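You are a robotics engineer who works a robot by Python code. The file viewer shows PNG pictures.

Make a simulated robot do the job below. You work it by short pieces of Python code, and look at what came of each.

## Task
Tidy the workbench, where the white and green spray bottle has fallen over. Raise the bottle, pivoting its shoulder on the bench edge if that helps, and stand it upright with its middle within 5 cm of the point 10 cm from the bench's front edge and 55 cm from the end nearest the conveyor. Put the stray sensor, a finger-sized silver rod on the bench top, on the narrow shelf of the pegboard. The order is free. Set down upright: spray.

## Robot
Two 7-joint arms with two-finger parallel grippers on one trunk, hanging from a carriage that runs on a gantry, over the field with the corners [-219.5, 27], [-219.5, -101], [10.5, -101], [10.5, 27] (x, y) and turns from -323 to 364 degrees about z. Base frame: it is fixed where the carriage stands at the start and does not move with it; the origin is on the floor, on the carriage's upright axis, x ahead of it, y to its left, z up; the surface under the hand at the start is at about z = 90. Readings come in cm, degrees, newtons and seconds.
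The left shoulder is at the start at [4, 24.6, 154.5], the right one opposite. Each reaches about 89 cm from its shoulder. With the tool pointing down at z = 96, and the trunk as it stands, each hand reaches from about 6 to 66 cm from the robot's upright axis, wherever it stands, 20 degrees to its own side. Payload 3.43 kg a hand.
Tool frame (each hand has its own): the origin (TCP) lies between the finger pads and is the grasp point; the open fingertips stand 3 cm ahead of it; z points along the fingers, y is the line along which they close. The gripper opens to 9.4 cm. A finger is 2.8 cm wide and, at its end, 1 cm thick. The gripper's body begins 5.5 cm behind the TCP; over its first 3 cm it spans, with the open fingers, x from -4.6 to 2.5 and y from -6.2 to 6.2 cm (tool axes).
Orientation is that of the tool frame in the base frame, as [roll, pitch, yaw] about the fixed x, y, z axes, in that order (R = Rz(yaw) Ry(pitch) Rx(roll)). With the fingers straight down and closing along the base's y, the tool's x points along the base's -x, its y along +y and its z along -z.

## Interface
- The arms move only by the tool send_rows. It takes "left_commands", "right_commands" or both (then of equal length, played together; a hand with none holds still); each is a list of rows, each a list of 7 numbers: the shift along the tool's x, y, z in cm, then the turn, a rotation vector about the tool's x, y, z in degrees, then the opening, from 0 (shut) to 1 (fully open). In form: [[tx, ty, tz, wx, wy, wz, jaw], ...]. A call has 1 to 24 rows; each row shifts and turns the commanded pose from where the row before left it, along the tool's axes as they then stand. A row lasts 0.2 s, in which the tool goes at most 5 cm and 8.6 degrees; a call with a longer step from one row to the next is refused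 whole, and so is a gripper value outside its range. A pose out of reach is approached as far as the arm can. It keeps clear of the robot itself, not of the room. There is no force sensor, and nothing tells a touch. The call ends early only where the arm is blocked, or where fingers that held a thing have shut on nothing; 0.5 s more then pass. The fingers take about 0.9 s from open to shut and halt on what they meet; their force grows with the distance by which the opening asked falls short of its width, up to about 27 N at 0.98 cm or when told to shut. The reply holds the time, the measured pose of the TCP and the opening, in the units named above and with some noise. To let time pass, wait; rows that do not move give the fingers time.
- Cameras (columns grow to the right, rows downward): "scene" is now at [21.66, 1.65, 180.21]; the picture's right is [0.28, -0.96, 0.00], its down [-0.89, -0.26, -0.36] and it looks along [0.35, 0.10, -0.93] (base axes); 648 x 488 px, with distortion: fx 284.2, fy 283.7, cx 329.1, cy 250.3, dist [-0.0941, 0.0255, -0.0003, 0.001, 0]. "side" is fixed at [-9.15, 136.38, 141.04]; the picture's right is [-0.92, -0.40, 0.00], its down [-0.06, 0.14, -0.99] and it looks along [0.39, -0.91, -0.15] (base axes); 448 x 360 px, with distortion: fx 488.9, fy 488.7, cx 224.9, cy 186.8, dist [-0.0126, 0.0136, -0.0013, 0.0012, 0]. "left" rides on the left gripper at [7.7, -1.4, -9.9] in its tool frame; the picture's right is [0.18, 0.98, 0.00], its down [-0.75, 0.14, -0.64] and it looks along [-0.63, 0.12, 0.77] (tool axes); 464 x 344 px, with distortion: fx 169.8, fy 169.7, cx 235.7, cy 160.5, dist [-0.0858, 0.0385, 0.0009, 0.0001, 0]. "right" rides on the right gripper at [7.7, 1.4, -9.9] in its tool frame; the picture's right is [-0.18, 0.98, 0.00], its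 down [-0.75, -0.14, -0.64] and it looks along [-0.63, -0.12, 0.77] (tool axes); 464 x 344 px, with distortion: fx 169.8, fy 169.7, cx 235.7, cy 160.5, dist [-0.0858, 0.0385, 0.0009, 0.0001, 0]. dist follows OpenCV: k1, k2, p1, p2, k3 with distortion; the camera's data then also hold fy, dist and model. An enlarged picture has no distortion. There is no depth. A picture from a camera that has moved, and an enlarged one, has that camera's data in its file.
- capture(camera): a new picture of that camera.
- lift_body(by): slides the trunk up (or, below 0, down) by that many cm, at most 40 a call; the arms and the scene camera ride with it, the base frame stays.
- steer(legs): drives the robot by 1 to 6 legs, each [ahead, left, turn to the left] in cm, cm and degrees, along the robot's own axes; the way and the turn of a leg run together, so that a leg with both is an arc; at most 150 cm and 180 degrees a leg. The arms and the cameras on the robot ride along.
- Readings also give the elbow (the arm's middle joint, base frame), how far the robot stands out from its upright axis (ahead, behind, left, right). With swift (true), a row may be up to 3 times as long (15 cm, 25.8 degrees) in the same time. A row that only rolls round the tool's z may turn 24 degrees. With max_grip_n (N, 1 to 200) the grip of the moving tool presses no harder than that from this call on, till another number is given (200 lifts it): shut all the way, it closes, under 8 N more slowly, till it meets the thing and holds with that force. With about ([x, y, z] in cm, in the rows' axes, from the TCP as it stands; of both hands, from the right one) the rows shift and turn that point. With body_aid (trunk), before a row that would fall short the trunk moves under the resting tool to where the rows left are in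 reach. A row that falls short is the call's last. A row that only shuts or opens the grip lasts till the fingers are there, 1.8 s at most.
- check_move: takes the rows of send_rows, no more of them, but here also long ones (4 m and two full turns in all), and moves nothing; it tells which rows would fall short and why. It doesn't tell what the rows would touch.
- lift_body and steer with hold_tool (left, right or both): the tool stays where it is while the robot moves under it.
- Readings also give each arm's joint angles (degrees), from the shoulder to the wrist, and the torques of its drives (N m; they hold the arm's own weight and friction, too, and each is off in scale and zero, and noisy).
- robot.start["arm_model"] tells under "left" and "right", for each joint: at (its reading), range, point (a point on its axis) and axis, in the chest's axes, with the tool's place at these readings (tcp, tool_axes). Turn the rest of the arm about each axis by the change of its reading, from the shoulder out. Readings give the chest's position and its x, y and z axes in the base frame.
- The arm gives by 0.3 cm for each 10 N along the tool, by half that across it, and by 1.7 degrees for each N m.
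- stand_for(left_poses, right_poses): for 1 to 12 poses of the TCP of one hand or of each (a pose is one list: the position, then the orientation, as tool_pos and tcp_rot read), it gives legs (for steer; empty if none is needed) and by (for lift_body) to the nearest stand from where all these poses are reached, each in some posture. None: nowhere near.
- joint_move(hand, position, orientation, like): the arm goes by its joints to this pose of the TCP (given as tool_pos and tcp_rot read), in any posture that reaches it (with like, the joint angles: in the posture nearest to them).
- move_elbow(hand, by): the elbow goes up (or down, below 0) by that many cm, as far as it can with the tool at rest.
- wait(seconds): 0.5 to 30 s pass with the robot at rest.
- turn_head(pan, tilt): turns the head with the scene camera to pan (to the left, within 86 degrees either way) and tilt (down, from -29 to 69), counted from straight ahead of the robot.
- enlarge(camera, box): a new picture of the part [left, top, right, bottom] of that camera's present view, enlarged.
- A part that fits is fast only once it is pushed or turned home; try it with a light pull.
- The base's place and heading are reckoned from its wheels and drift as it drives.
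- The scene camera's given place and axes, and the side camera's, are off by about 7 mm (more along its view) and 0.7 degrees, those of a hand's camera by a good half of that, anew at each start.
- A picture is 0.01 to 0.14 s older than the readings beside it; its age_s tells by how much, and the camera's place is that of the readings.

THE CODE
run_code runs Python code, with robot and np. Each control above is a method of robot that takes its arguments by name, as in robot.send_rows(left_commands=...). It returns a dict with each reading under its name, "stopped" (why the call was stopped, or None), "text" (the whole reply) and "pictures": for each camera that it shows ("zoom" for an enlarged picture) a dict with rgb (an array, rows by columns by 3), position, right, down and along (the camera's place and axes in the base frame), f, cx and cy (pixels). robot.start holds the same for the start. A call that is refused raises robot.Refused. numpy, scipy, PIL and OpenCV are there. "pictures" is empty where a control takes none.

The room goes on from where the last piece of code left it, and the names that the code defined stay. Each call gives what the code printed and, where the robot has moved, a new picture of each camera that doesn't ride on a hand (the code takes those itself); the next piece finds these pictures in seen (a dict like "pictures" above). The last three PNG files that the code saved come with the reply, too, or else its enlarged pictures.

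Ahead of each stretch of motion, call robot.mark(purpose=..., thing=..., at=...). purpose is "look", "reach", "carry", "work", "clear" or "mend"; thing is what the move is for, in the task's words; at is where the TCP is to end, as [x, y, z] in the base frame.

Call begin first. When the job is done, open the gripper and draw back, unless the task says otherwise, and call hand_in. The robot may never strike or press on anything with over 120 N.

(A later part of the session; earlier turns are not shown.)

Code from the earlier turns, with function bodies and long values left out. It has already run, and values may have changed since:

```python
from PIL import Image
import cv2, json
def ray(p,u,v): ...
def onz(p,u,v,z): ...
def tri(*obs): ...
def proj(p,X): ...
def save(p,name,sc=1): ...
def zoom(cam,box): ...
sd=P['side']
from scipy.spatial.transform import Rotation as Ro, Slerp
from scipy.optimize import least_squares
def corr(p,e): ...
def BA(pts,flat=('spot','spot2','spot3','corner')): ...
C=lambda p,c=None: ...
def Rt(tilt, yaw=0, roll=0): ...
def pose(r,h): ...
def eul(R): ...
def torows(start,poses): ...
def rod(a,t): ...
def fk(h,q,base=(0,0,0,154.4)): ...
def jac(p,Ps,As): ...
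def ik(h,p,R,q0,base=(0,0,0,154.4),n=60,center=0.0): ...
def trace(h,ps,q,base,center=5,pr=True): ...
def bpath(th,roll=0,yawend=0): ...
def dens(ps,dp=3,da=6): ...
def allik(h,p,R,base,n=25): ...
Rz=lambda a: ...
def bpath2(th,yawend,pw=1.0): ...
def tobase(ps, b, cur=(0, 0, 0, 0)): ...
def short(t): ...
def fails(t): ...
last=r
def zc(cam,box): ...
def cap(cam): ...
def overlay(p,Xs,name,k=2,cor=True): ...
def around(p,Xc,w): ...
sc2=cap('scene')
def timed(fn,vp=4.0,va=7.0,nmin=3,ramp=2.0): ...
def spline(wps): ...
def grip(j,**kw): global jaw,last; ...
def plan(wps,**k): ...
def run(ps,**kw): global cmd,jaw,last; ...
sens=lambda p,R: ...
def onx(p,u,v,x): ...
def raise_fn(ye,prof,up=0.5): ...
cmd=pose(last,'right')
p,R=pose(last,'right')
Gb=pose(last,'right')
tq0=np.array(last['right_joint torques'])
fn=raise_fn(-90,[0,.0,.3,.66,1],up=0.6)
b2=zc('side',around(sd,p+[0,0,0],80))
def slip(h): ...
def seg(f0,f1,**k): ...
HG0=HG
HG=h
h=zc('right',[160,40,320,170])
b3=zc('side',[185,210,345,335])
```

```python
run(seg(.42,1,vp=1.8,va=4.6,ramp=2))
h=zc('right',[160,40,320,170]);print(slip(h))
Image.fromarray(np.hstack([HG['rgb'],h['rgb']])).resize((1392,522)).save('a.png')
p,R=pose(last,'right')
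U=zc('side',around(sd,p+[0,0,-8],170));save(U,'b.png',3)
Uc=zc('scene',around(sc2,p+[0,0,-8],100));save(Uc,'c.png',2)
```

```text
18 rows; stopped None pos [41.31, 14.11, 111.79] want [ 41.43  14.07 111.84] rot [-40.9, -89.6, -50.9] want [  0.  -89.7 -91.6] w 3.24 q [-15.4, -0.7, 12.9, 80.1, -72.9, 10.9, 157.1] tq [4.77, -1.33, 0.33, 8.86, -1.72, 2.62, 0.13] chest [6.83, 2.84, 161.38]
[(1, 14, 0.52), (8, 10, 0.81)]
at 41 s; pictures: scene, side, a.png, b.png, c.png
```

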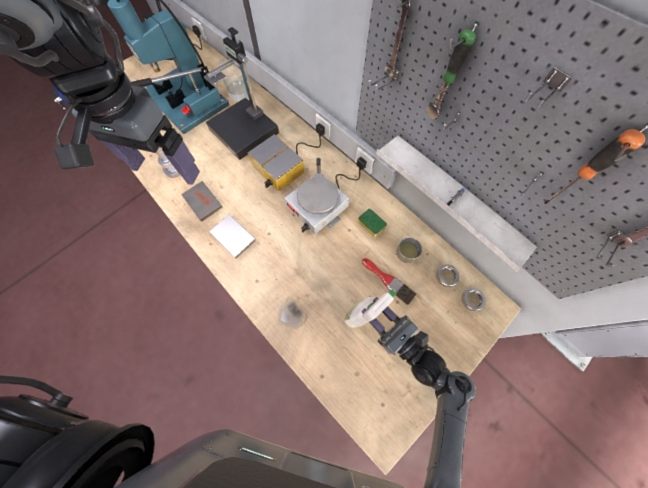

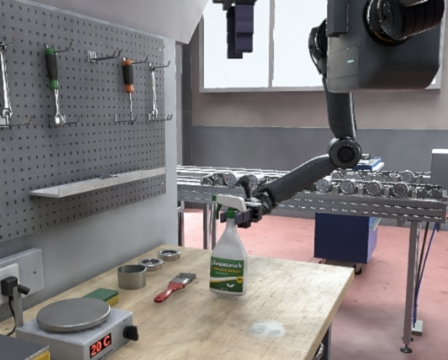

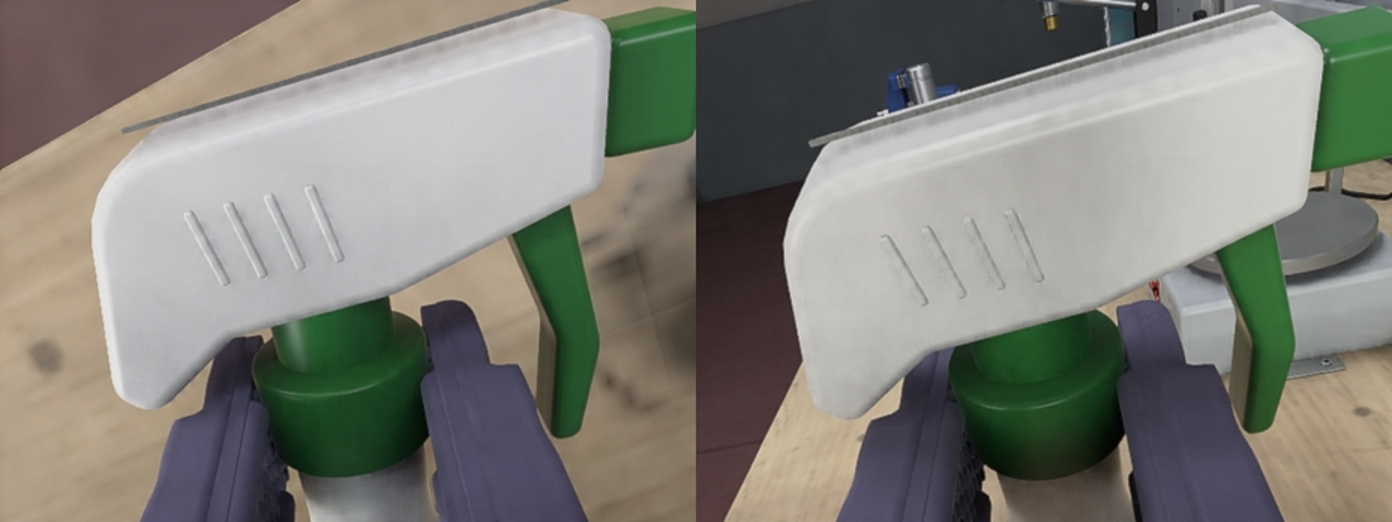

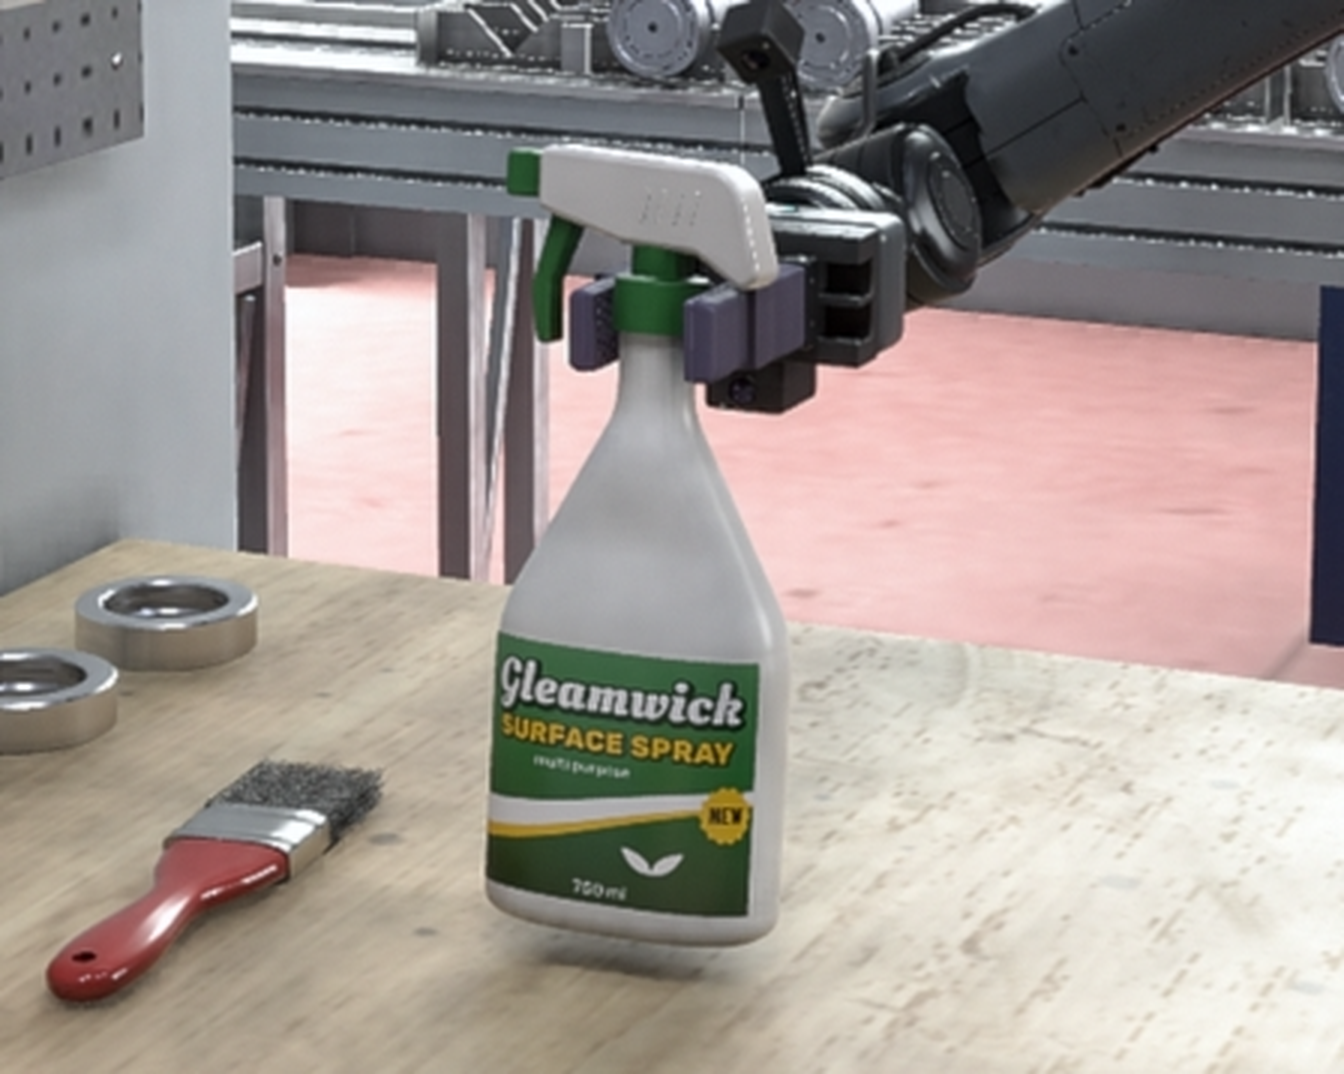

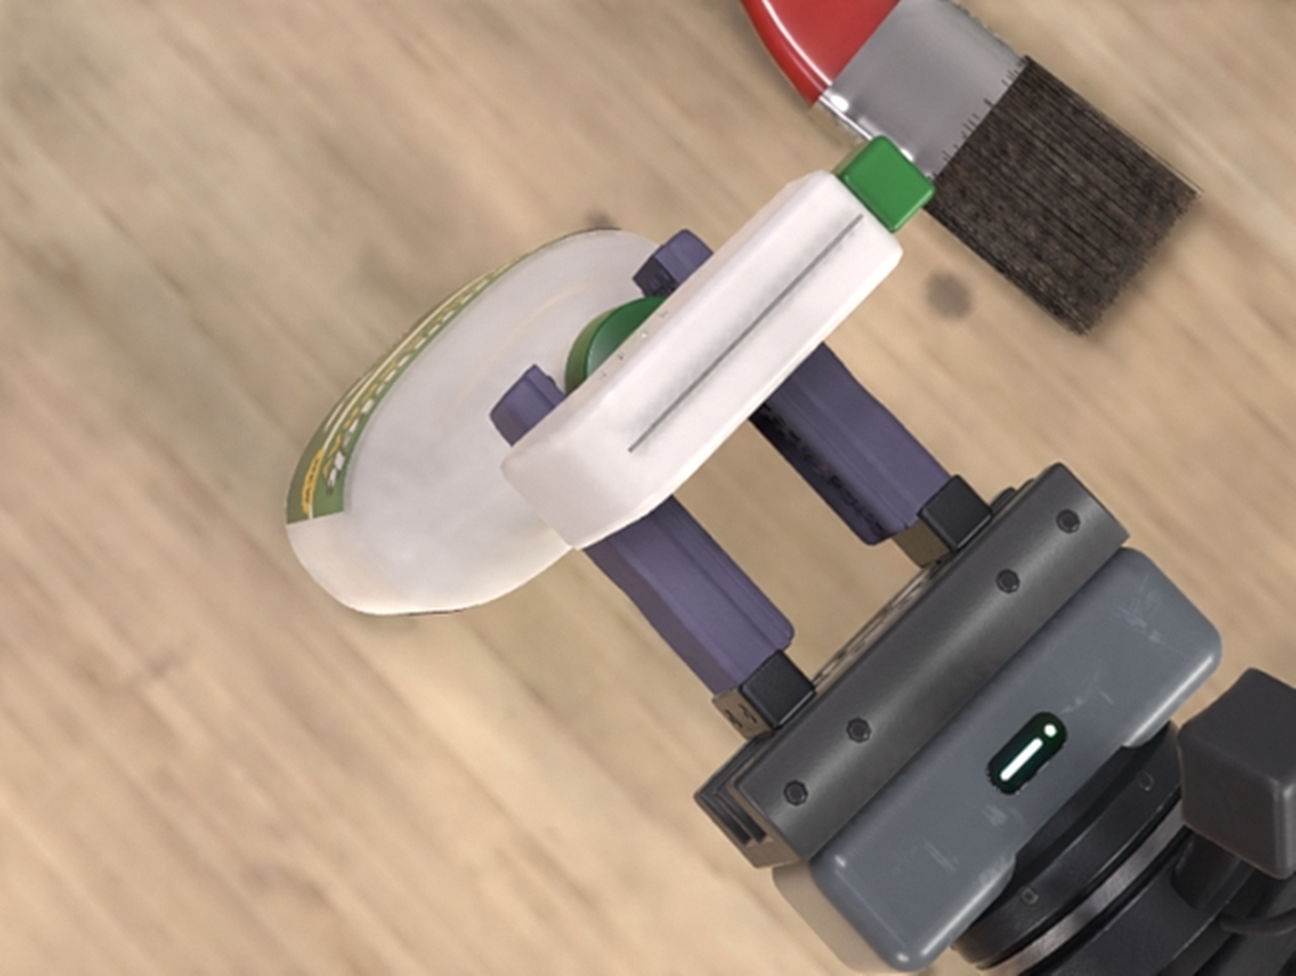

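```python
def hit(pic,u,v,p0,n):
    o,d=ray(C(pic),u,v);return o+d*((p0-o)@n)/(d@n)
ctr=p+R@np.array([0.7,0,0.9])
def axis_u(pic,top,d,vs):
    P2=np.array([proj(C(pic),top+d*t) for t in np.linspace(-2,24,200)]);return np.interp(vs,P2[:,1],P2[:,0])
for t in (0,3,5,7,9):
    d=R@np.array([-np.cos(np.radians(t)),0,np.sin(np.radians(t))])
    print(t,axis_u(U,ctr,d,np.array([360,660,880])/3)*3,'seen',[657,643,632])
print('label corner',tri((C(U),759/3,665/3),(C(Uc),345/2,511/2)),tri((C(U),748/3,916/3),(C(Uc),287/2,523/2)))
# hand camera: rib ends before/after
b0=[(186,217),(310,189),(222,291),(341,267)];b1=[(885-696,235),(1009-696,209),(924-696,303),(1040-696,280)]
P0=[Gb[1].T@(onz(C(HG0),u/1.5,v/1.5,93.9)-Gb[0]) for u,v in b0]
def rs(x):
    Q=rod([0,1,0],np.radians(x[0]));c=np.array([.7,0,.7])
    return np.r_[np.concatenate([proj(C(h),p+R@(c+[x[1],0,x[2]]+Q@(a-c)))*1.5-bb for a,bb in zip(P0,b1)]),x[1]/.03,(x[2]-.2)/.03]
o=least_squares(rs,[0,0,0]);print(o.x,o.cost)
```

```text
0 [664.09 663.99 663.91] seen [657, 643, 632]
3 [662.87 656.21 651.32] seen [657, 643, 632]
5 [662.07 651.09 643.03] seen [657, 643, 632]
7 [661.28 646.   634.8 ] seen [657, 643, 632]
9 [660.48 640.94 626.61] seen [657, 643, 632]
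label corner (array([ 36.26,  18.55, 101.13]), [0.1, 0.1]) (array([36.13, 19.7 , 92.65]), [0.12, 0.12])
[10.29  0.35  0.05] 354.15585865855945
at 41 s; pictures: none, as the robot has not moved
```

```python
Rf=rod(cmd[1][:,1],np.radians(-7))@cmd[1]
print(Rf[:,2],Rf@np.array([-np.cos(np.radians(7)),0,np.sin(np.radians(7))]))
T=np.array([23.1,33.2,111.75])-Rf@np.array([0.7,0,0.9])
robot.mark(purpose='carry',thing='spray bottle',at=[float(a) for a in T])
sl=Slerp([0,1],Ro.from_matrix([cmd[1],Rf]));q0=cmd[0]
ps=plan([(q0*.9+T*.1+[0,0,1.6],sl(.25).as_matrix(),0),(q0*.5+T*.5+[0,0,2.6],sl(.8).as_matrix(),0),(q0*.08+T*.92+[0,0,2.0],Rf,0),(T+[0,0,.8],Rf,0)],vp=2.8,ramp=2.5)+[(T+[0,0,.3],Rf,0),(T,Rf,0)]
print(robot.check_move(right_commands=torows(cmd,ps+[(T+[0,-10,0],Rf,.45)]))['text'])
run(ps)
h=zc('right',[160,40,320,170]);print(slip(h));save(h,'a.png',2)
p,R=pose(last,'right')
U=zc('side',around(sd,p+[0,0,-8],180));save(U,'b.png',3)
Uc=zc('scene',around(sc2,p+[0,0,-8],100));save(Uc,'c.png',2)
```

```text
[ 0.03  0.99 -0.12] [ 0.    0.01 -1.  ]
every row is in reach
14 rows; stopped None pos [23.1, 32.32, 111.0] want [ 23.07  32.22 111.16] rot [-177.7, -83.5, 86.0] want [180.  -83.3  88.4] w 3.24 q [-22.3, -9.1, -24.2, 81.0, -33.5, 5.4, 151.7] tq [2.21, -11.06, -4.09, 9.99, -2.07, 2.49, 0.12] chest [6.84, 2.83, 161.38]
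[(1, 13, 0.62), (6, 10, 0.9)]
at 45 s; pictures: scene, side, a.png, b.png, c.png
```

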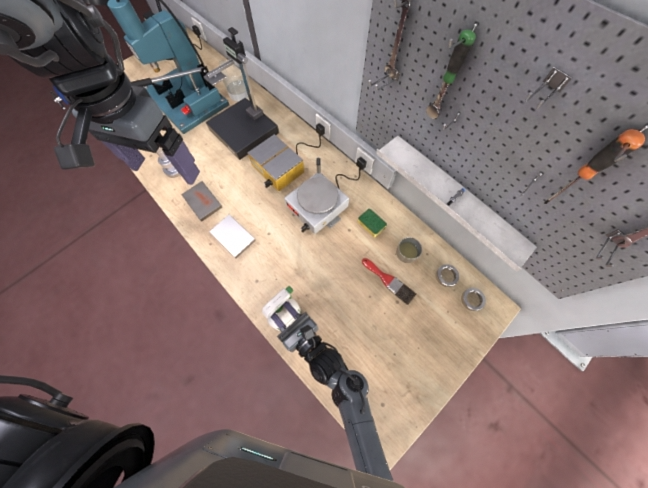

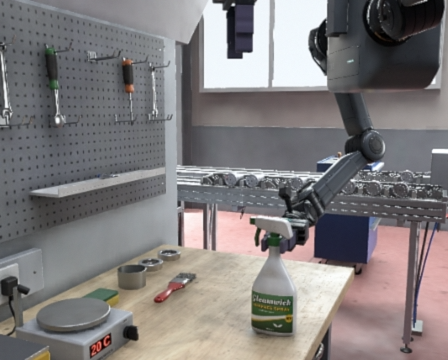

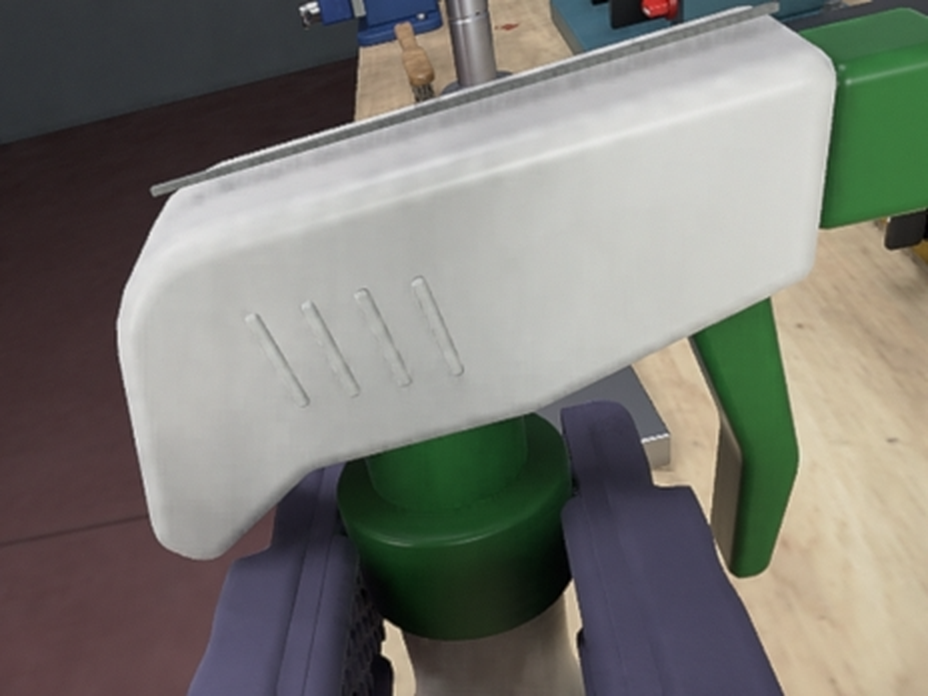

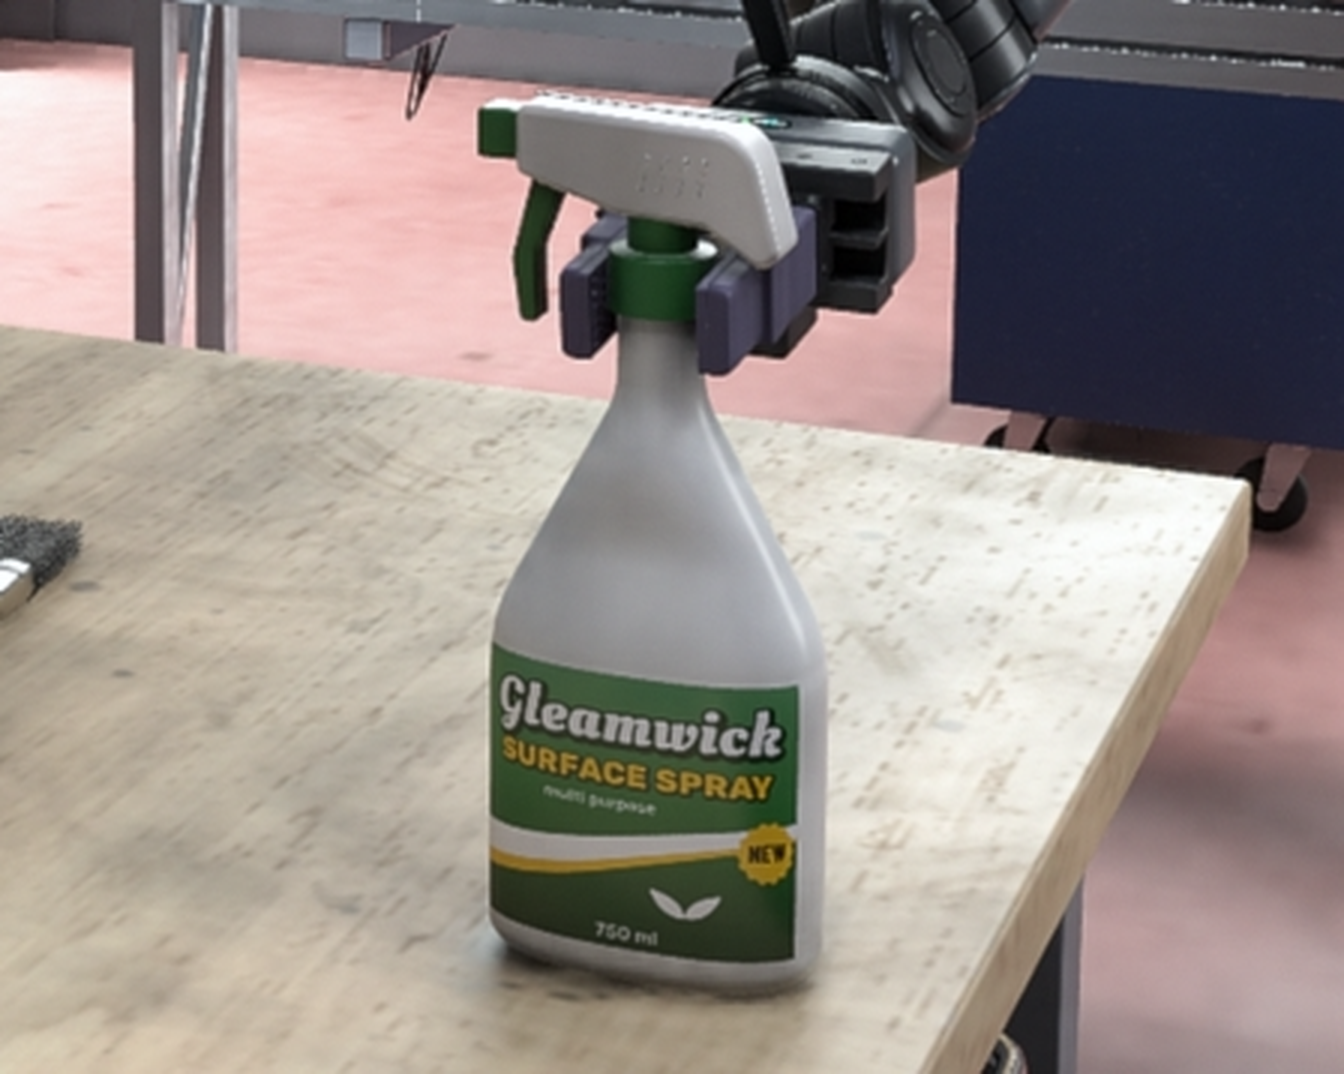

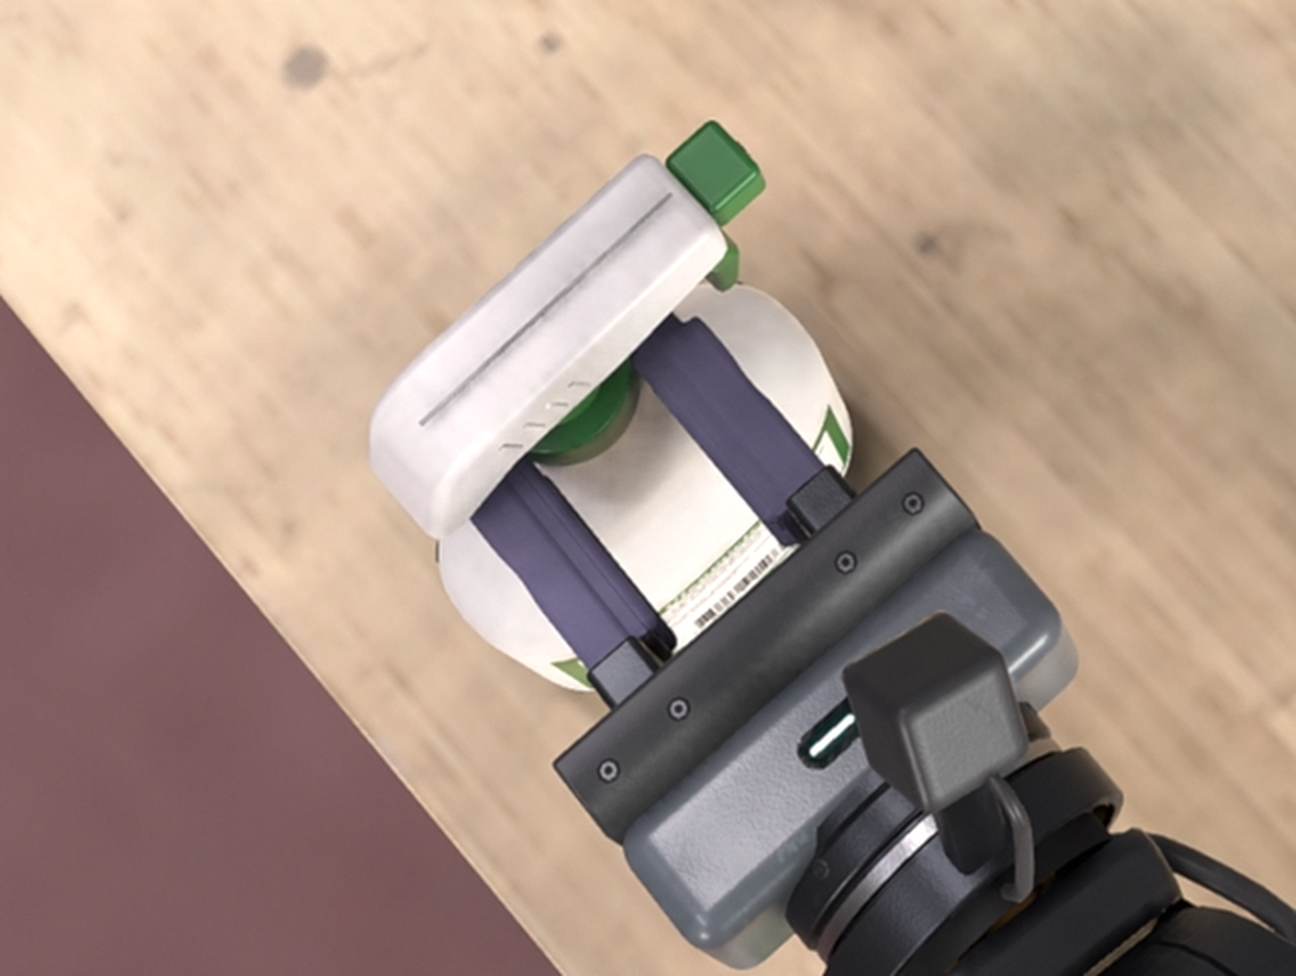

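```python
for i in range(3):
    run([(cmd[0]+[0,0,-.18],Rf,0),(cmd[0]+[0,0,-.35],Rf,0)])
    if last['right_joint torques'][5]<1.9:break
U=zc('side',around(sd,p+[0,0,-8],180));save(U,'b.png',3)
```

```text
2 rows; stopped None pos [23.06, 32.22, 110.99] want [ 23.07  32.22 110.81] rot [-178.8, -83.5, 87.1] want [180.  -83.3  88.4] w 3.24 q [-22.3, -9.1, -24.2, 80.8, -33.5, 5.6, 151.4] tq [-0.04, -8.2, -2.87, 6.56, -0.61, 1.21, 0.15] chest [6.7, 2.92, 161.48]
at 45 s; pictures: scene, side, b.png
```

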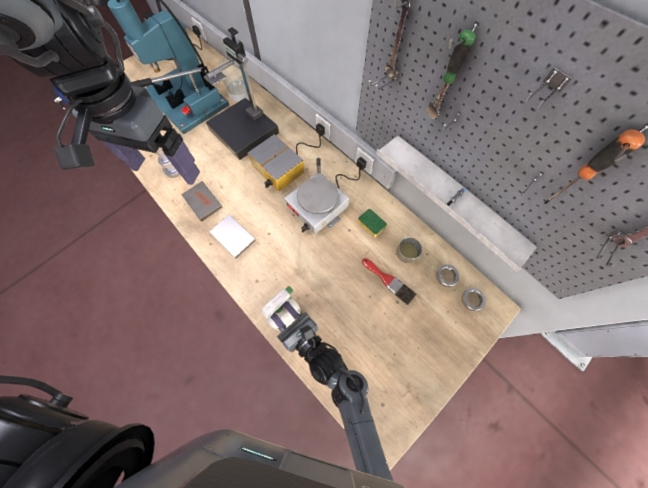

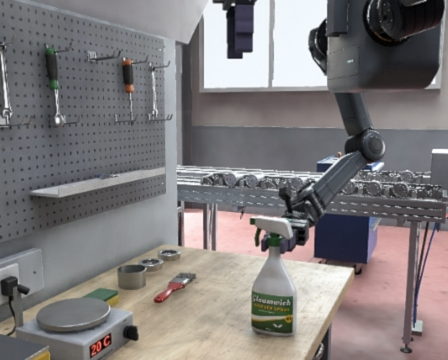

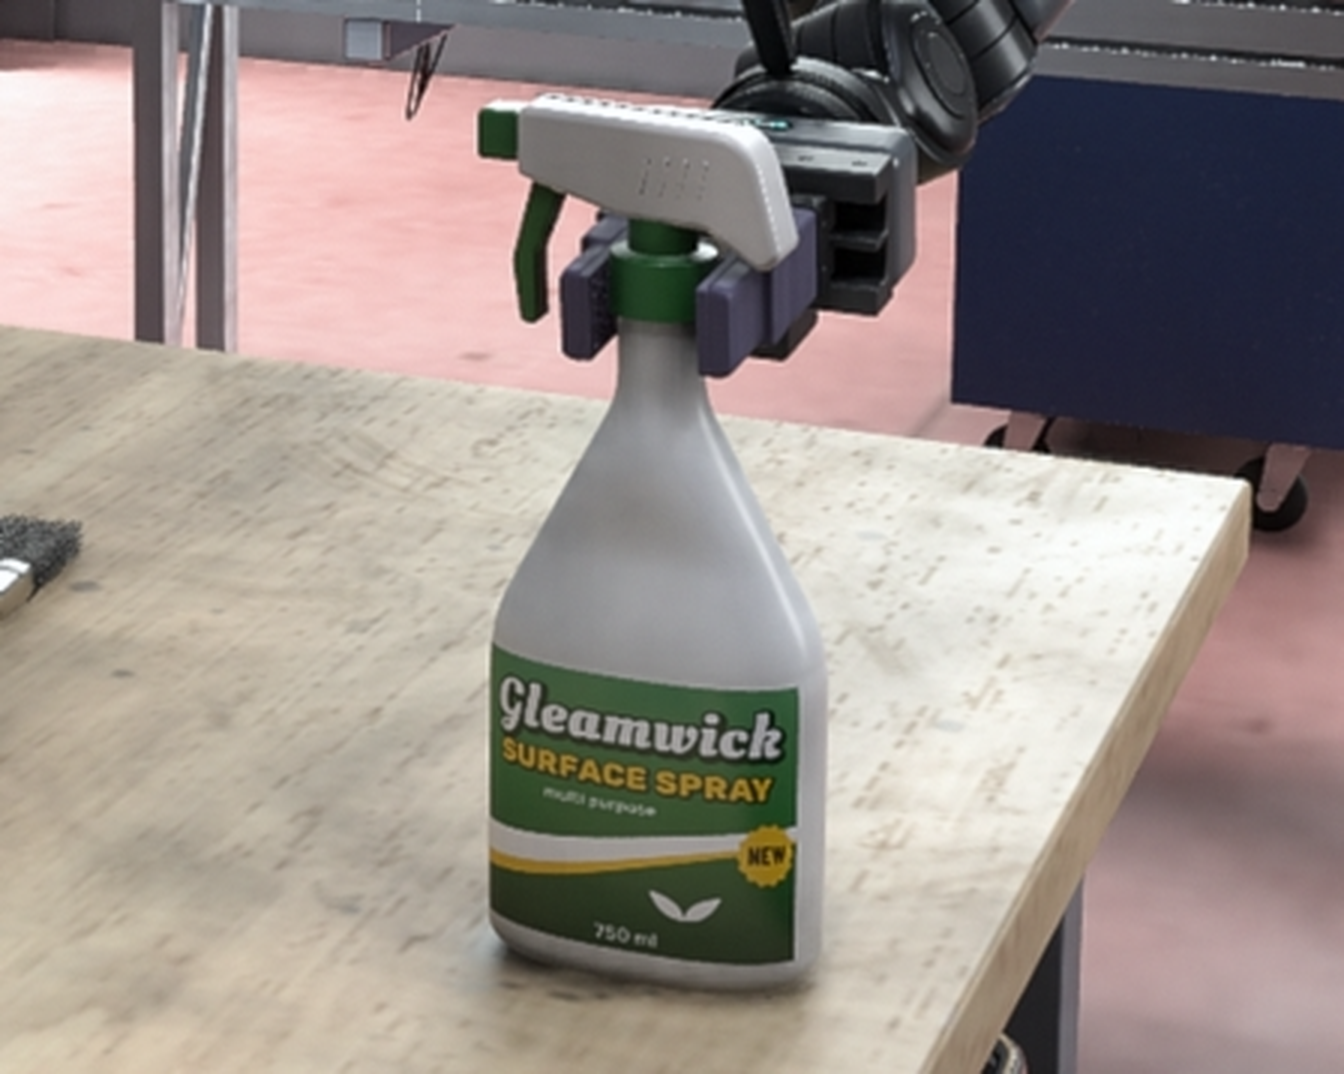

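```python
back=-Rf[:,2]*[1,1,0];back/=np.linalg.norm(back)
endp=cmd[0]+14*back+[3,0,0]
robot.mark(purpose='clear',thing='spray bottle',at=[float(a) for a in endp])
grip(.44)
h=zc('right',[160,40,320,170]);save(h,'a.png',2)
U=zc('side',around(sd,p+[0,0,0],80));save(U,'b.png',2)
ps=plan([(cmd[0]+3*back,Rf,.44),(cmd[0]+6.5*back,Rf,.44),(endp,Rf,1.0)],vp=2.2)
print(robot.check_move(right_commands=torows(cmd,ps))['text'])
for q in ps: print(q[0],q[2])
```

```text
grip None 4.17 [23.11, 32.15, 110.71] [-179.2, -83.5, 87.4] [-0.68, -7.18, -2.54, 6.64, -1.09, 1.05, 0.12]
every row is in reach
[ 23.06  31.7  110.81] 0.44
[ 23.01  30.14 110.81] 0.44
[ 22.95  28.05 110.81] 0.44
[ 22.89  25.96 110.81] 0.44
[ 23.08  23.89 110.81] 0.5736445835778914
[ 23.68  21.89 110.81] 0.7210150237417061
[ 24.58  20.   110.81] 0.8629744518989149
[ 25.39  18.66 110.81] 0.9661269498729943
[ 25.68  18.23 110.81] 1.0
at 47 s; pictures: scene, side, a.png, b.png
```

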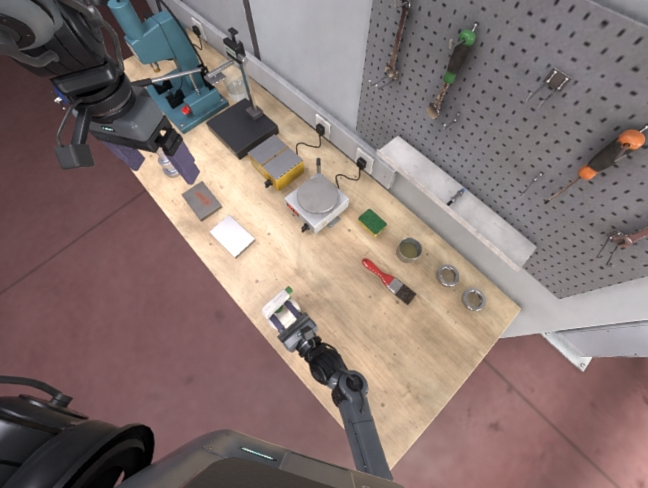

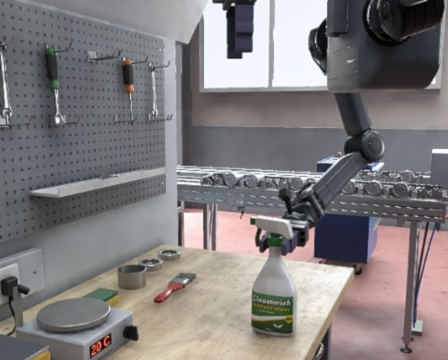

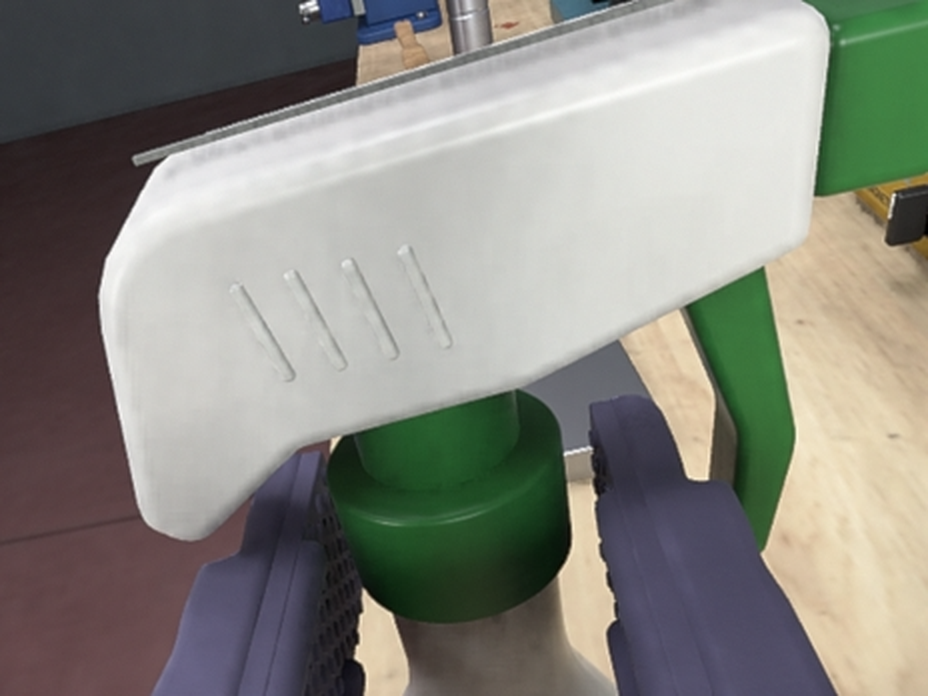

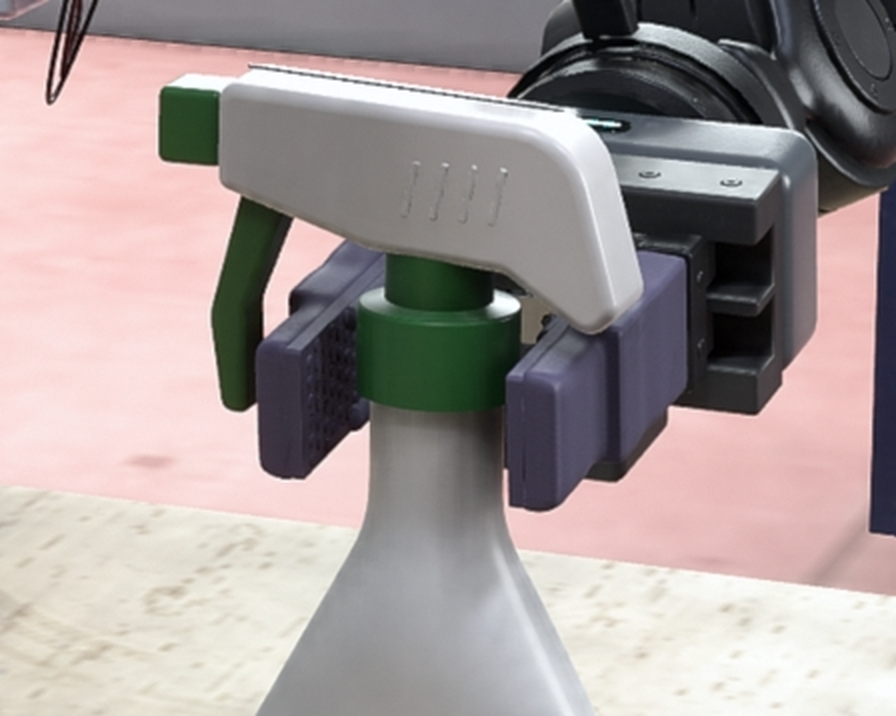

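```python
run(ps)
F=zc('scene',around(sc2,[23,33,100],110));save(F,'a.png',2)
Fs=zc('side',around(sd,[23,33,103],190));save(Fs,'b.png',2)
sc4=cap('scene')
d=np.abs(sc4['rgb'].astype(int)-sc2['rgb'].astype(int)).clip(0,127).astype(np.uint8)*2
c=zc('scene',around(sc2,[78,20,123],80))
Image.fromarray(np.hstack([d,c['rgb']])).save('c.png')
```

```text
9 rows; stopped None pos [25.62, 18.14, 110.76] want [ 25.68  18.23 110.81] rot [-176.1, -83.5, 84.4] want [180.  -83.3  88.4] w 9.42 q [-33.1, 4.3, -15.0, 94.9, -42.4, 11.3, 158.2] tq [-3.41, -1.81, -0.63, 6.95, -0.78, 1.1, 0.19] chest [6.71, 2.93, 161.47]
at 49 s; pictures: scene, side, a.png, b.png, c.png
```

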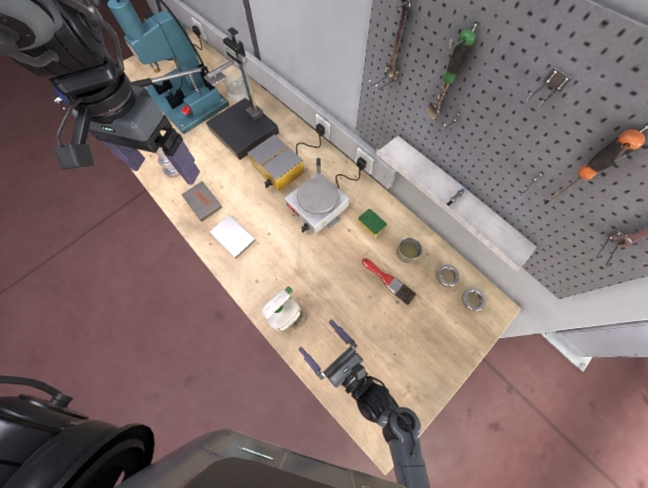

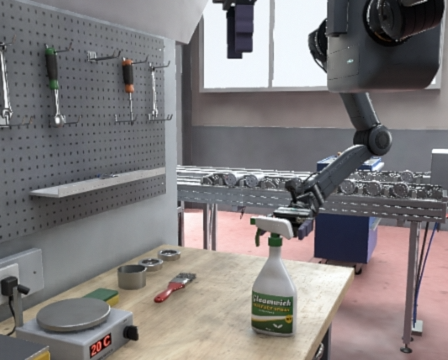

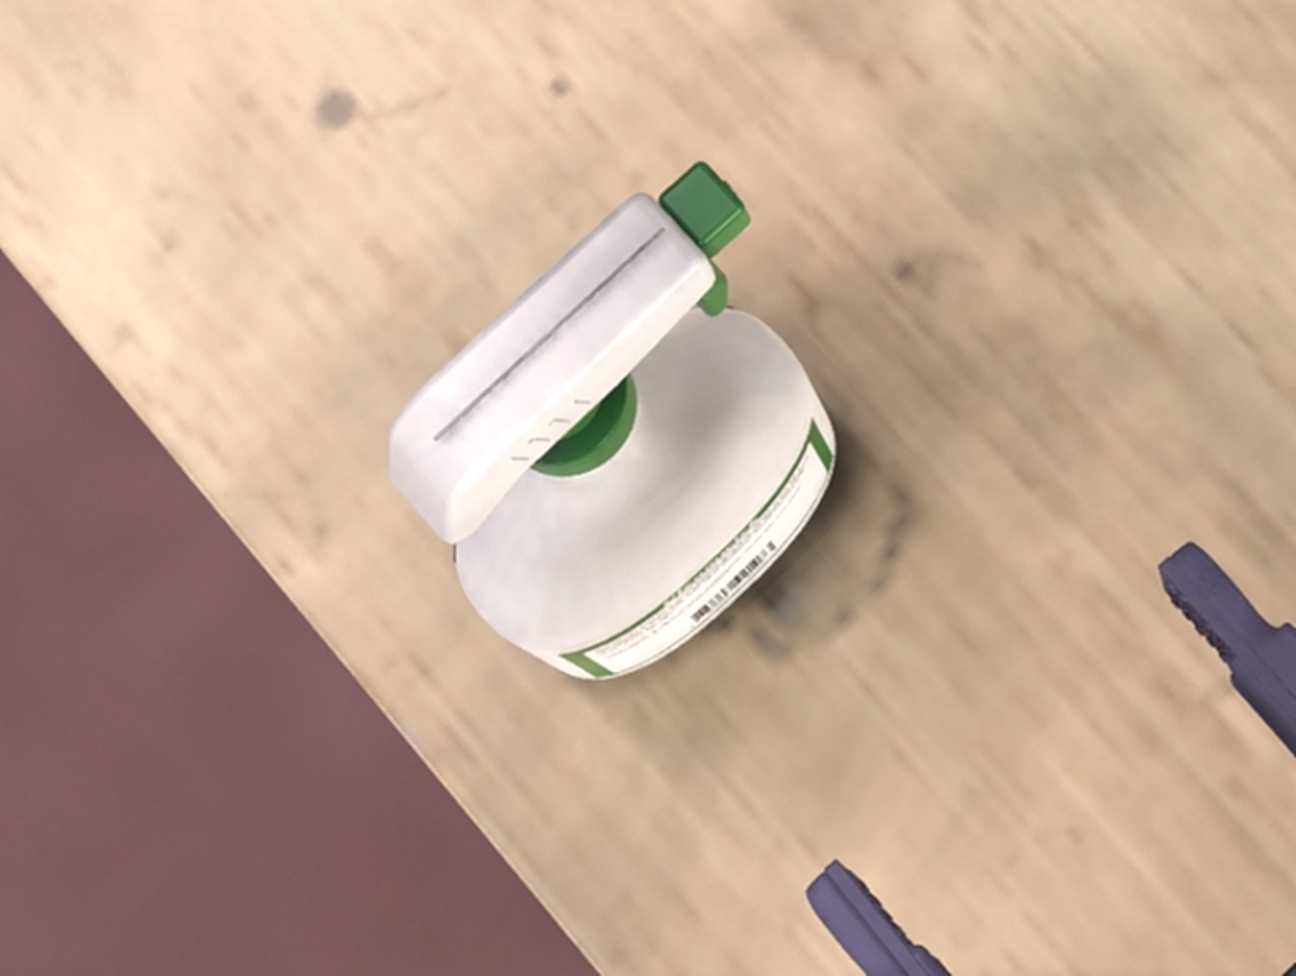

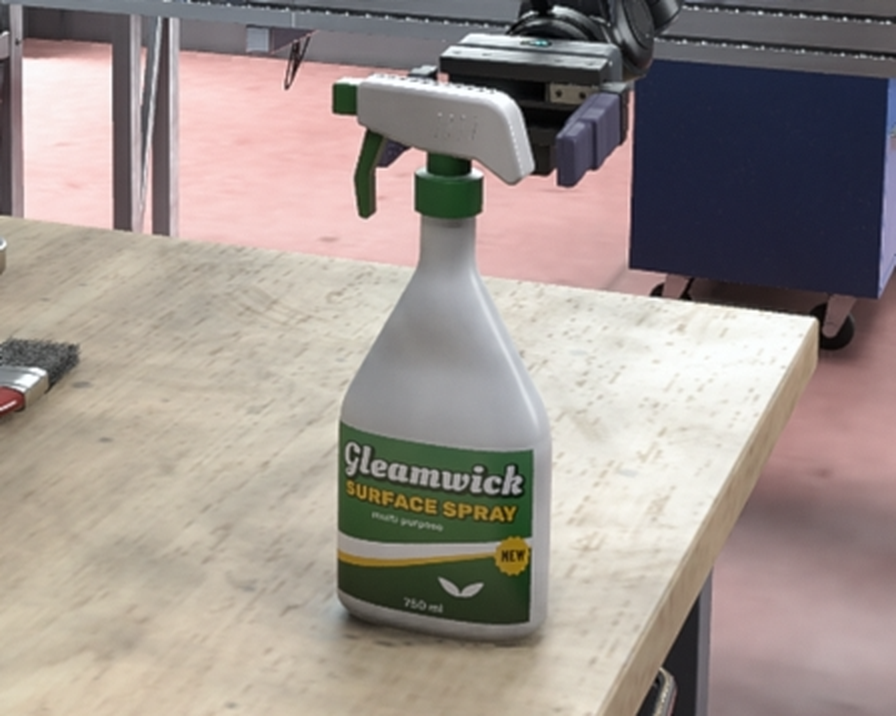

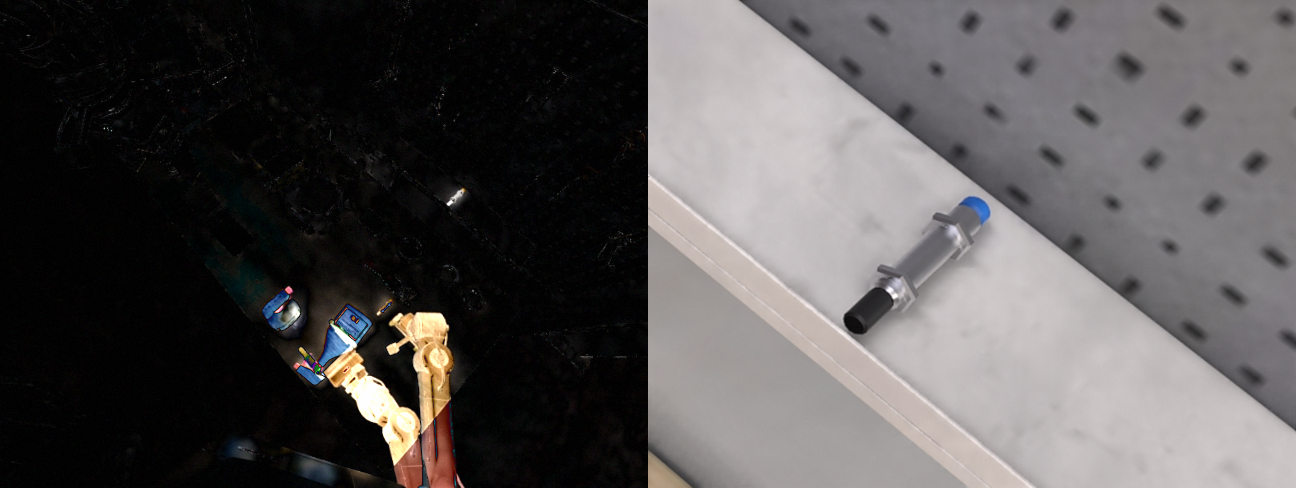

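```python
m,e=tri((C(F),570/2,410/2),(C(Fs),449/2,208/2))
c0=onz(C(sc2),387,475,90);c1=onz(C(F),0,247/2,90);a1=(c1-c0)/np.linalg.norm(c1-c0);a2=np.array([a1[1],-a1[0],0])
print(m,e,'from front',(m-c0)@a2,'from end',(m-c0)@a1)
```

```text
[ 22.87  33.68 110.88] [0.12, 0.12] from front 9.875372651703051 from end 55.140705256007074
at 49 s; pictures: none, as the robot has not moved
```

Request:
hand_in()

```text
Handed in.
```

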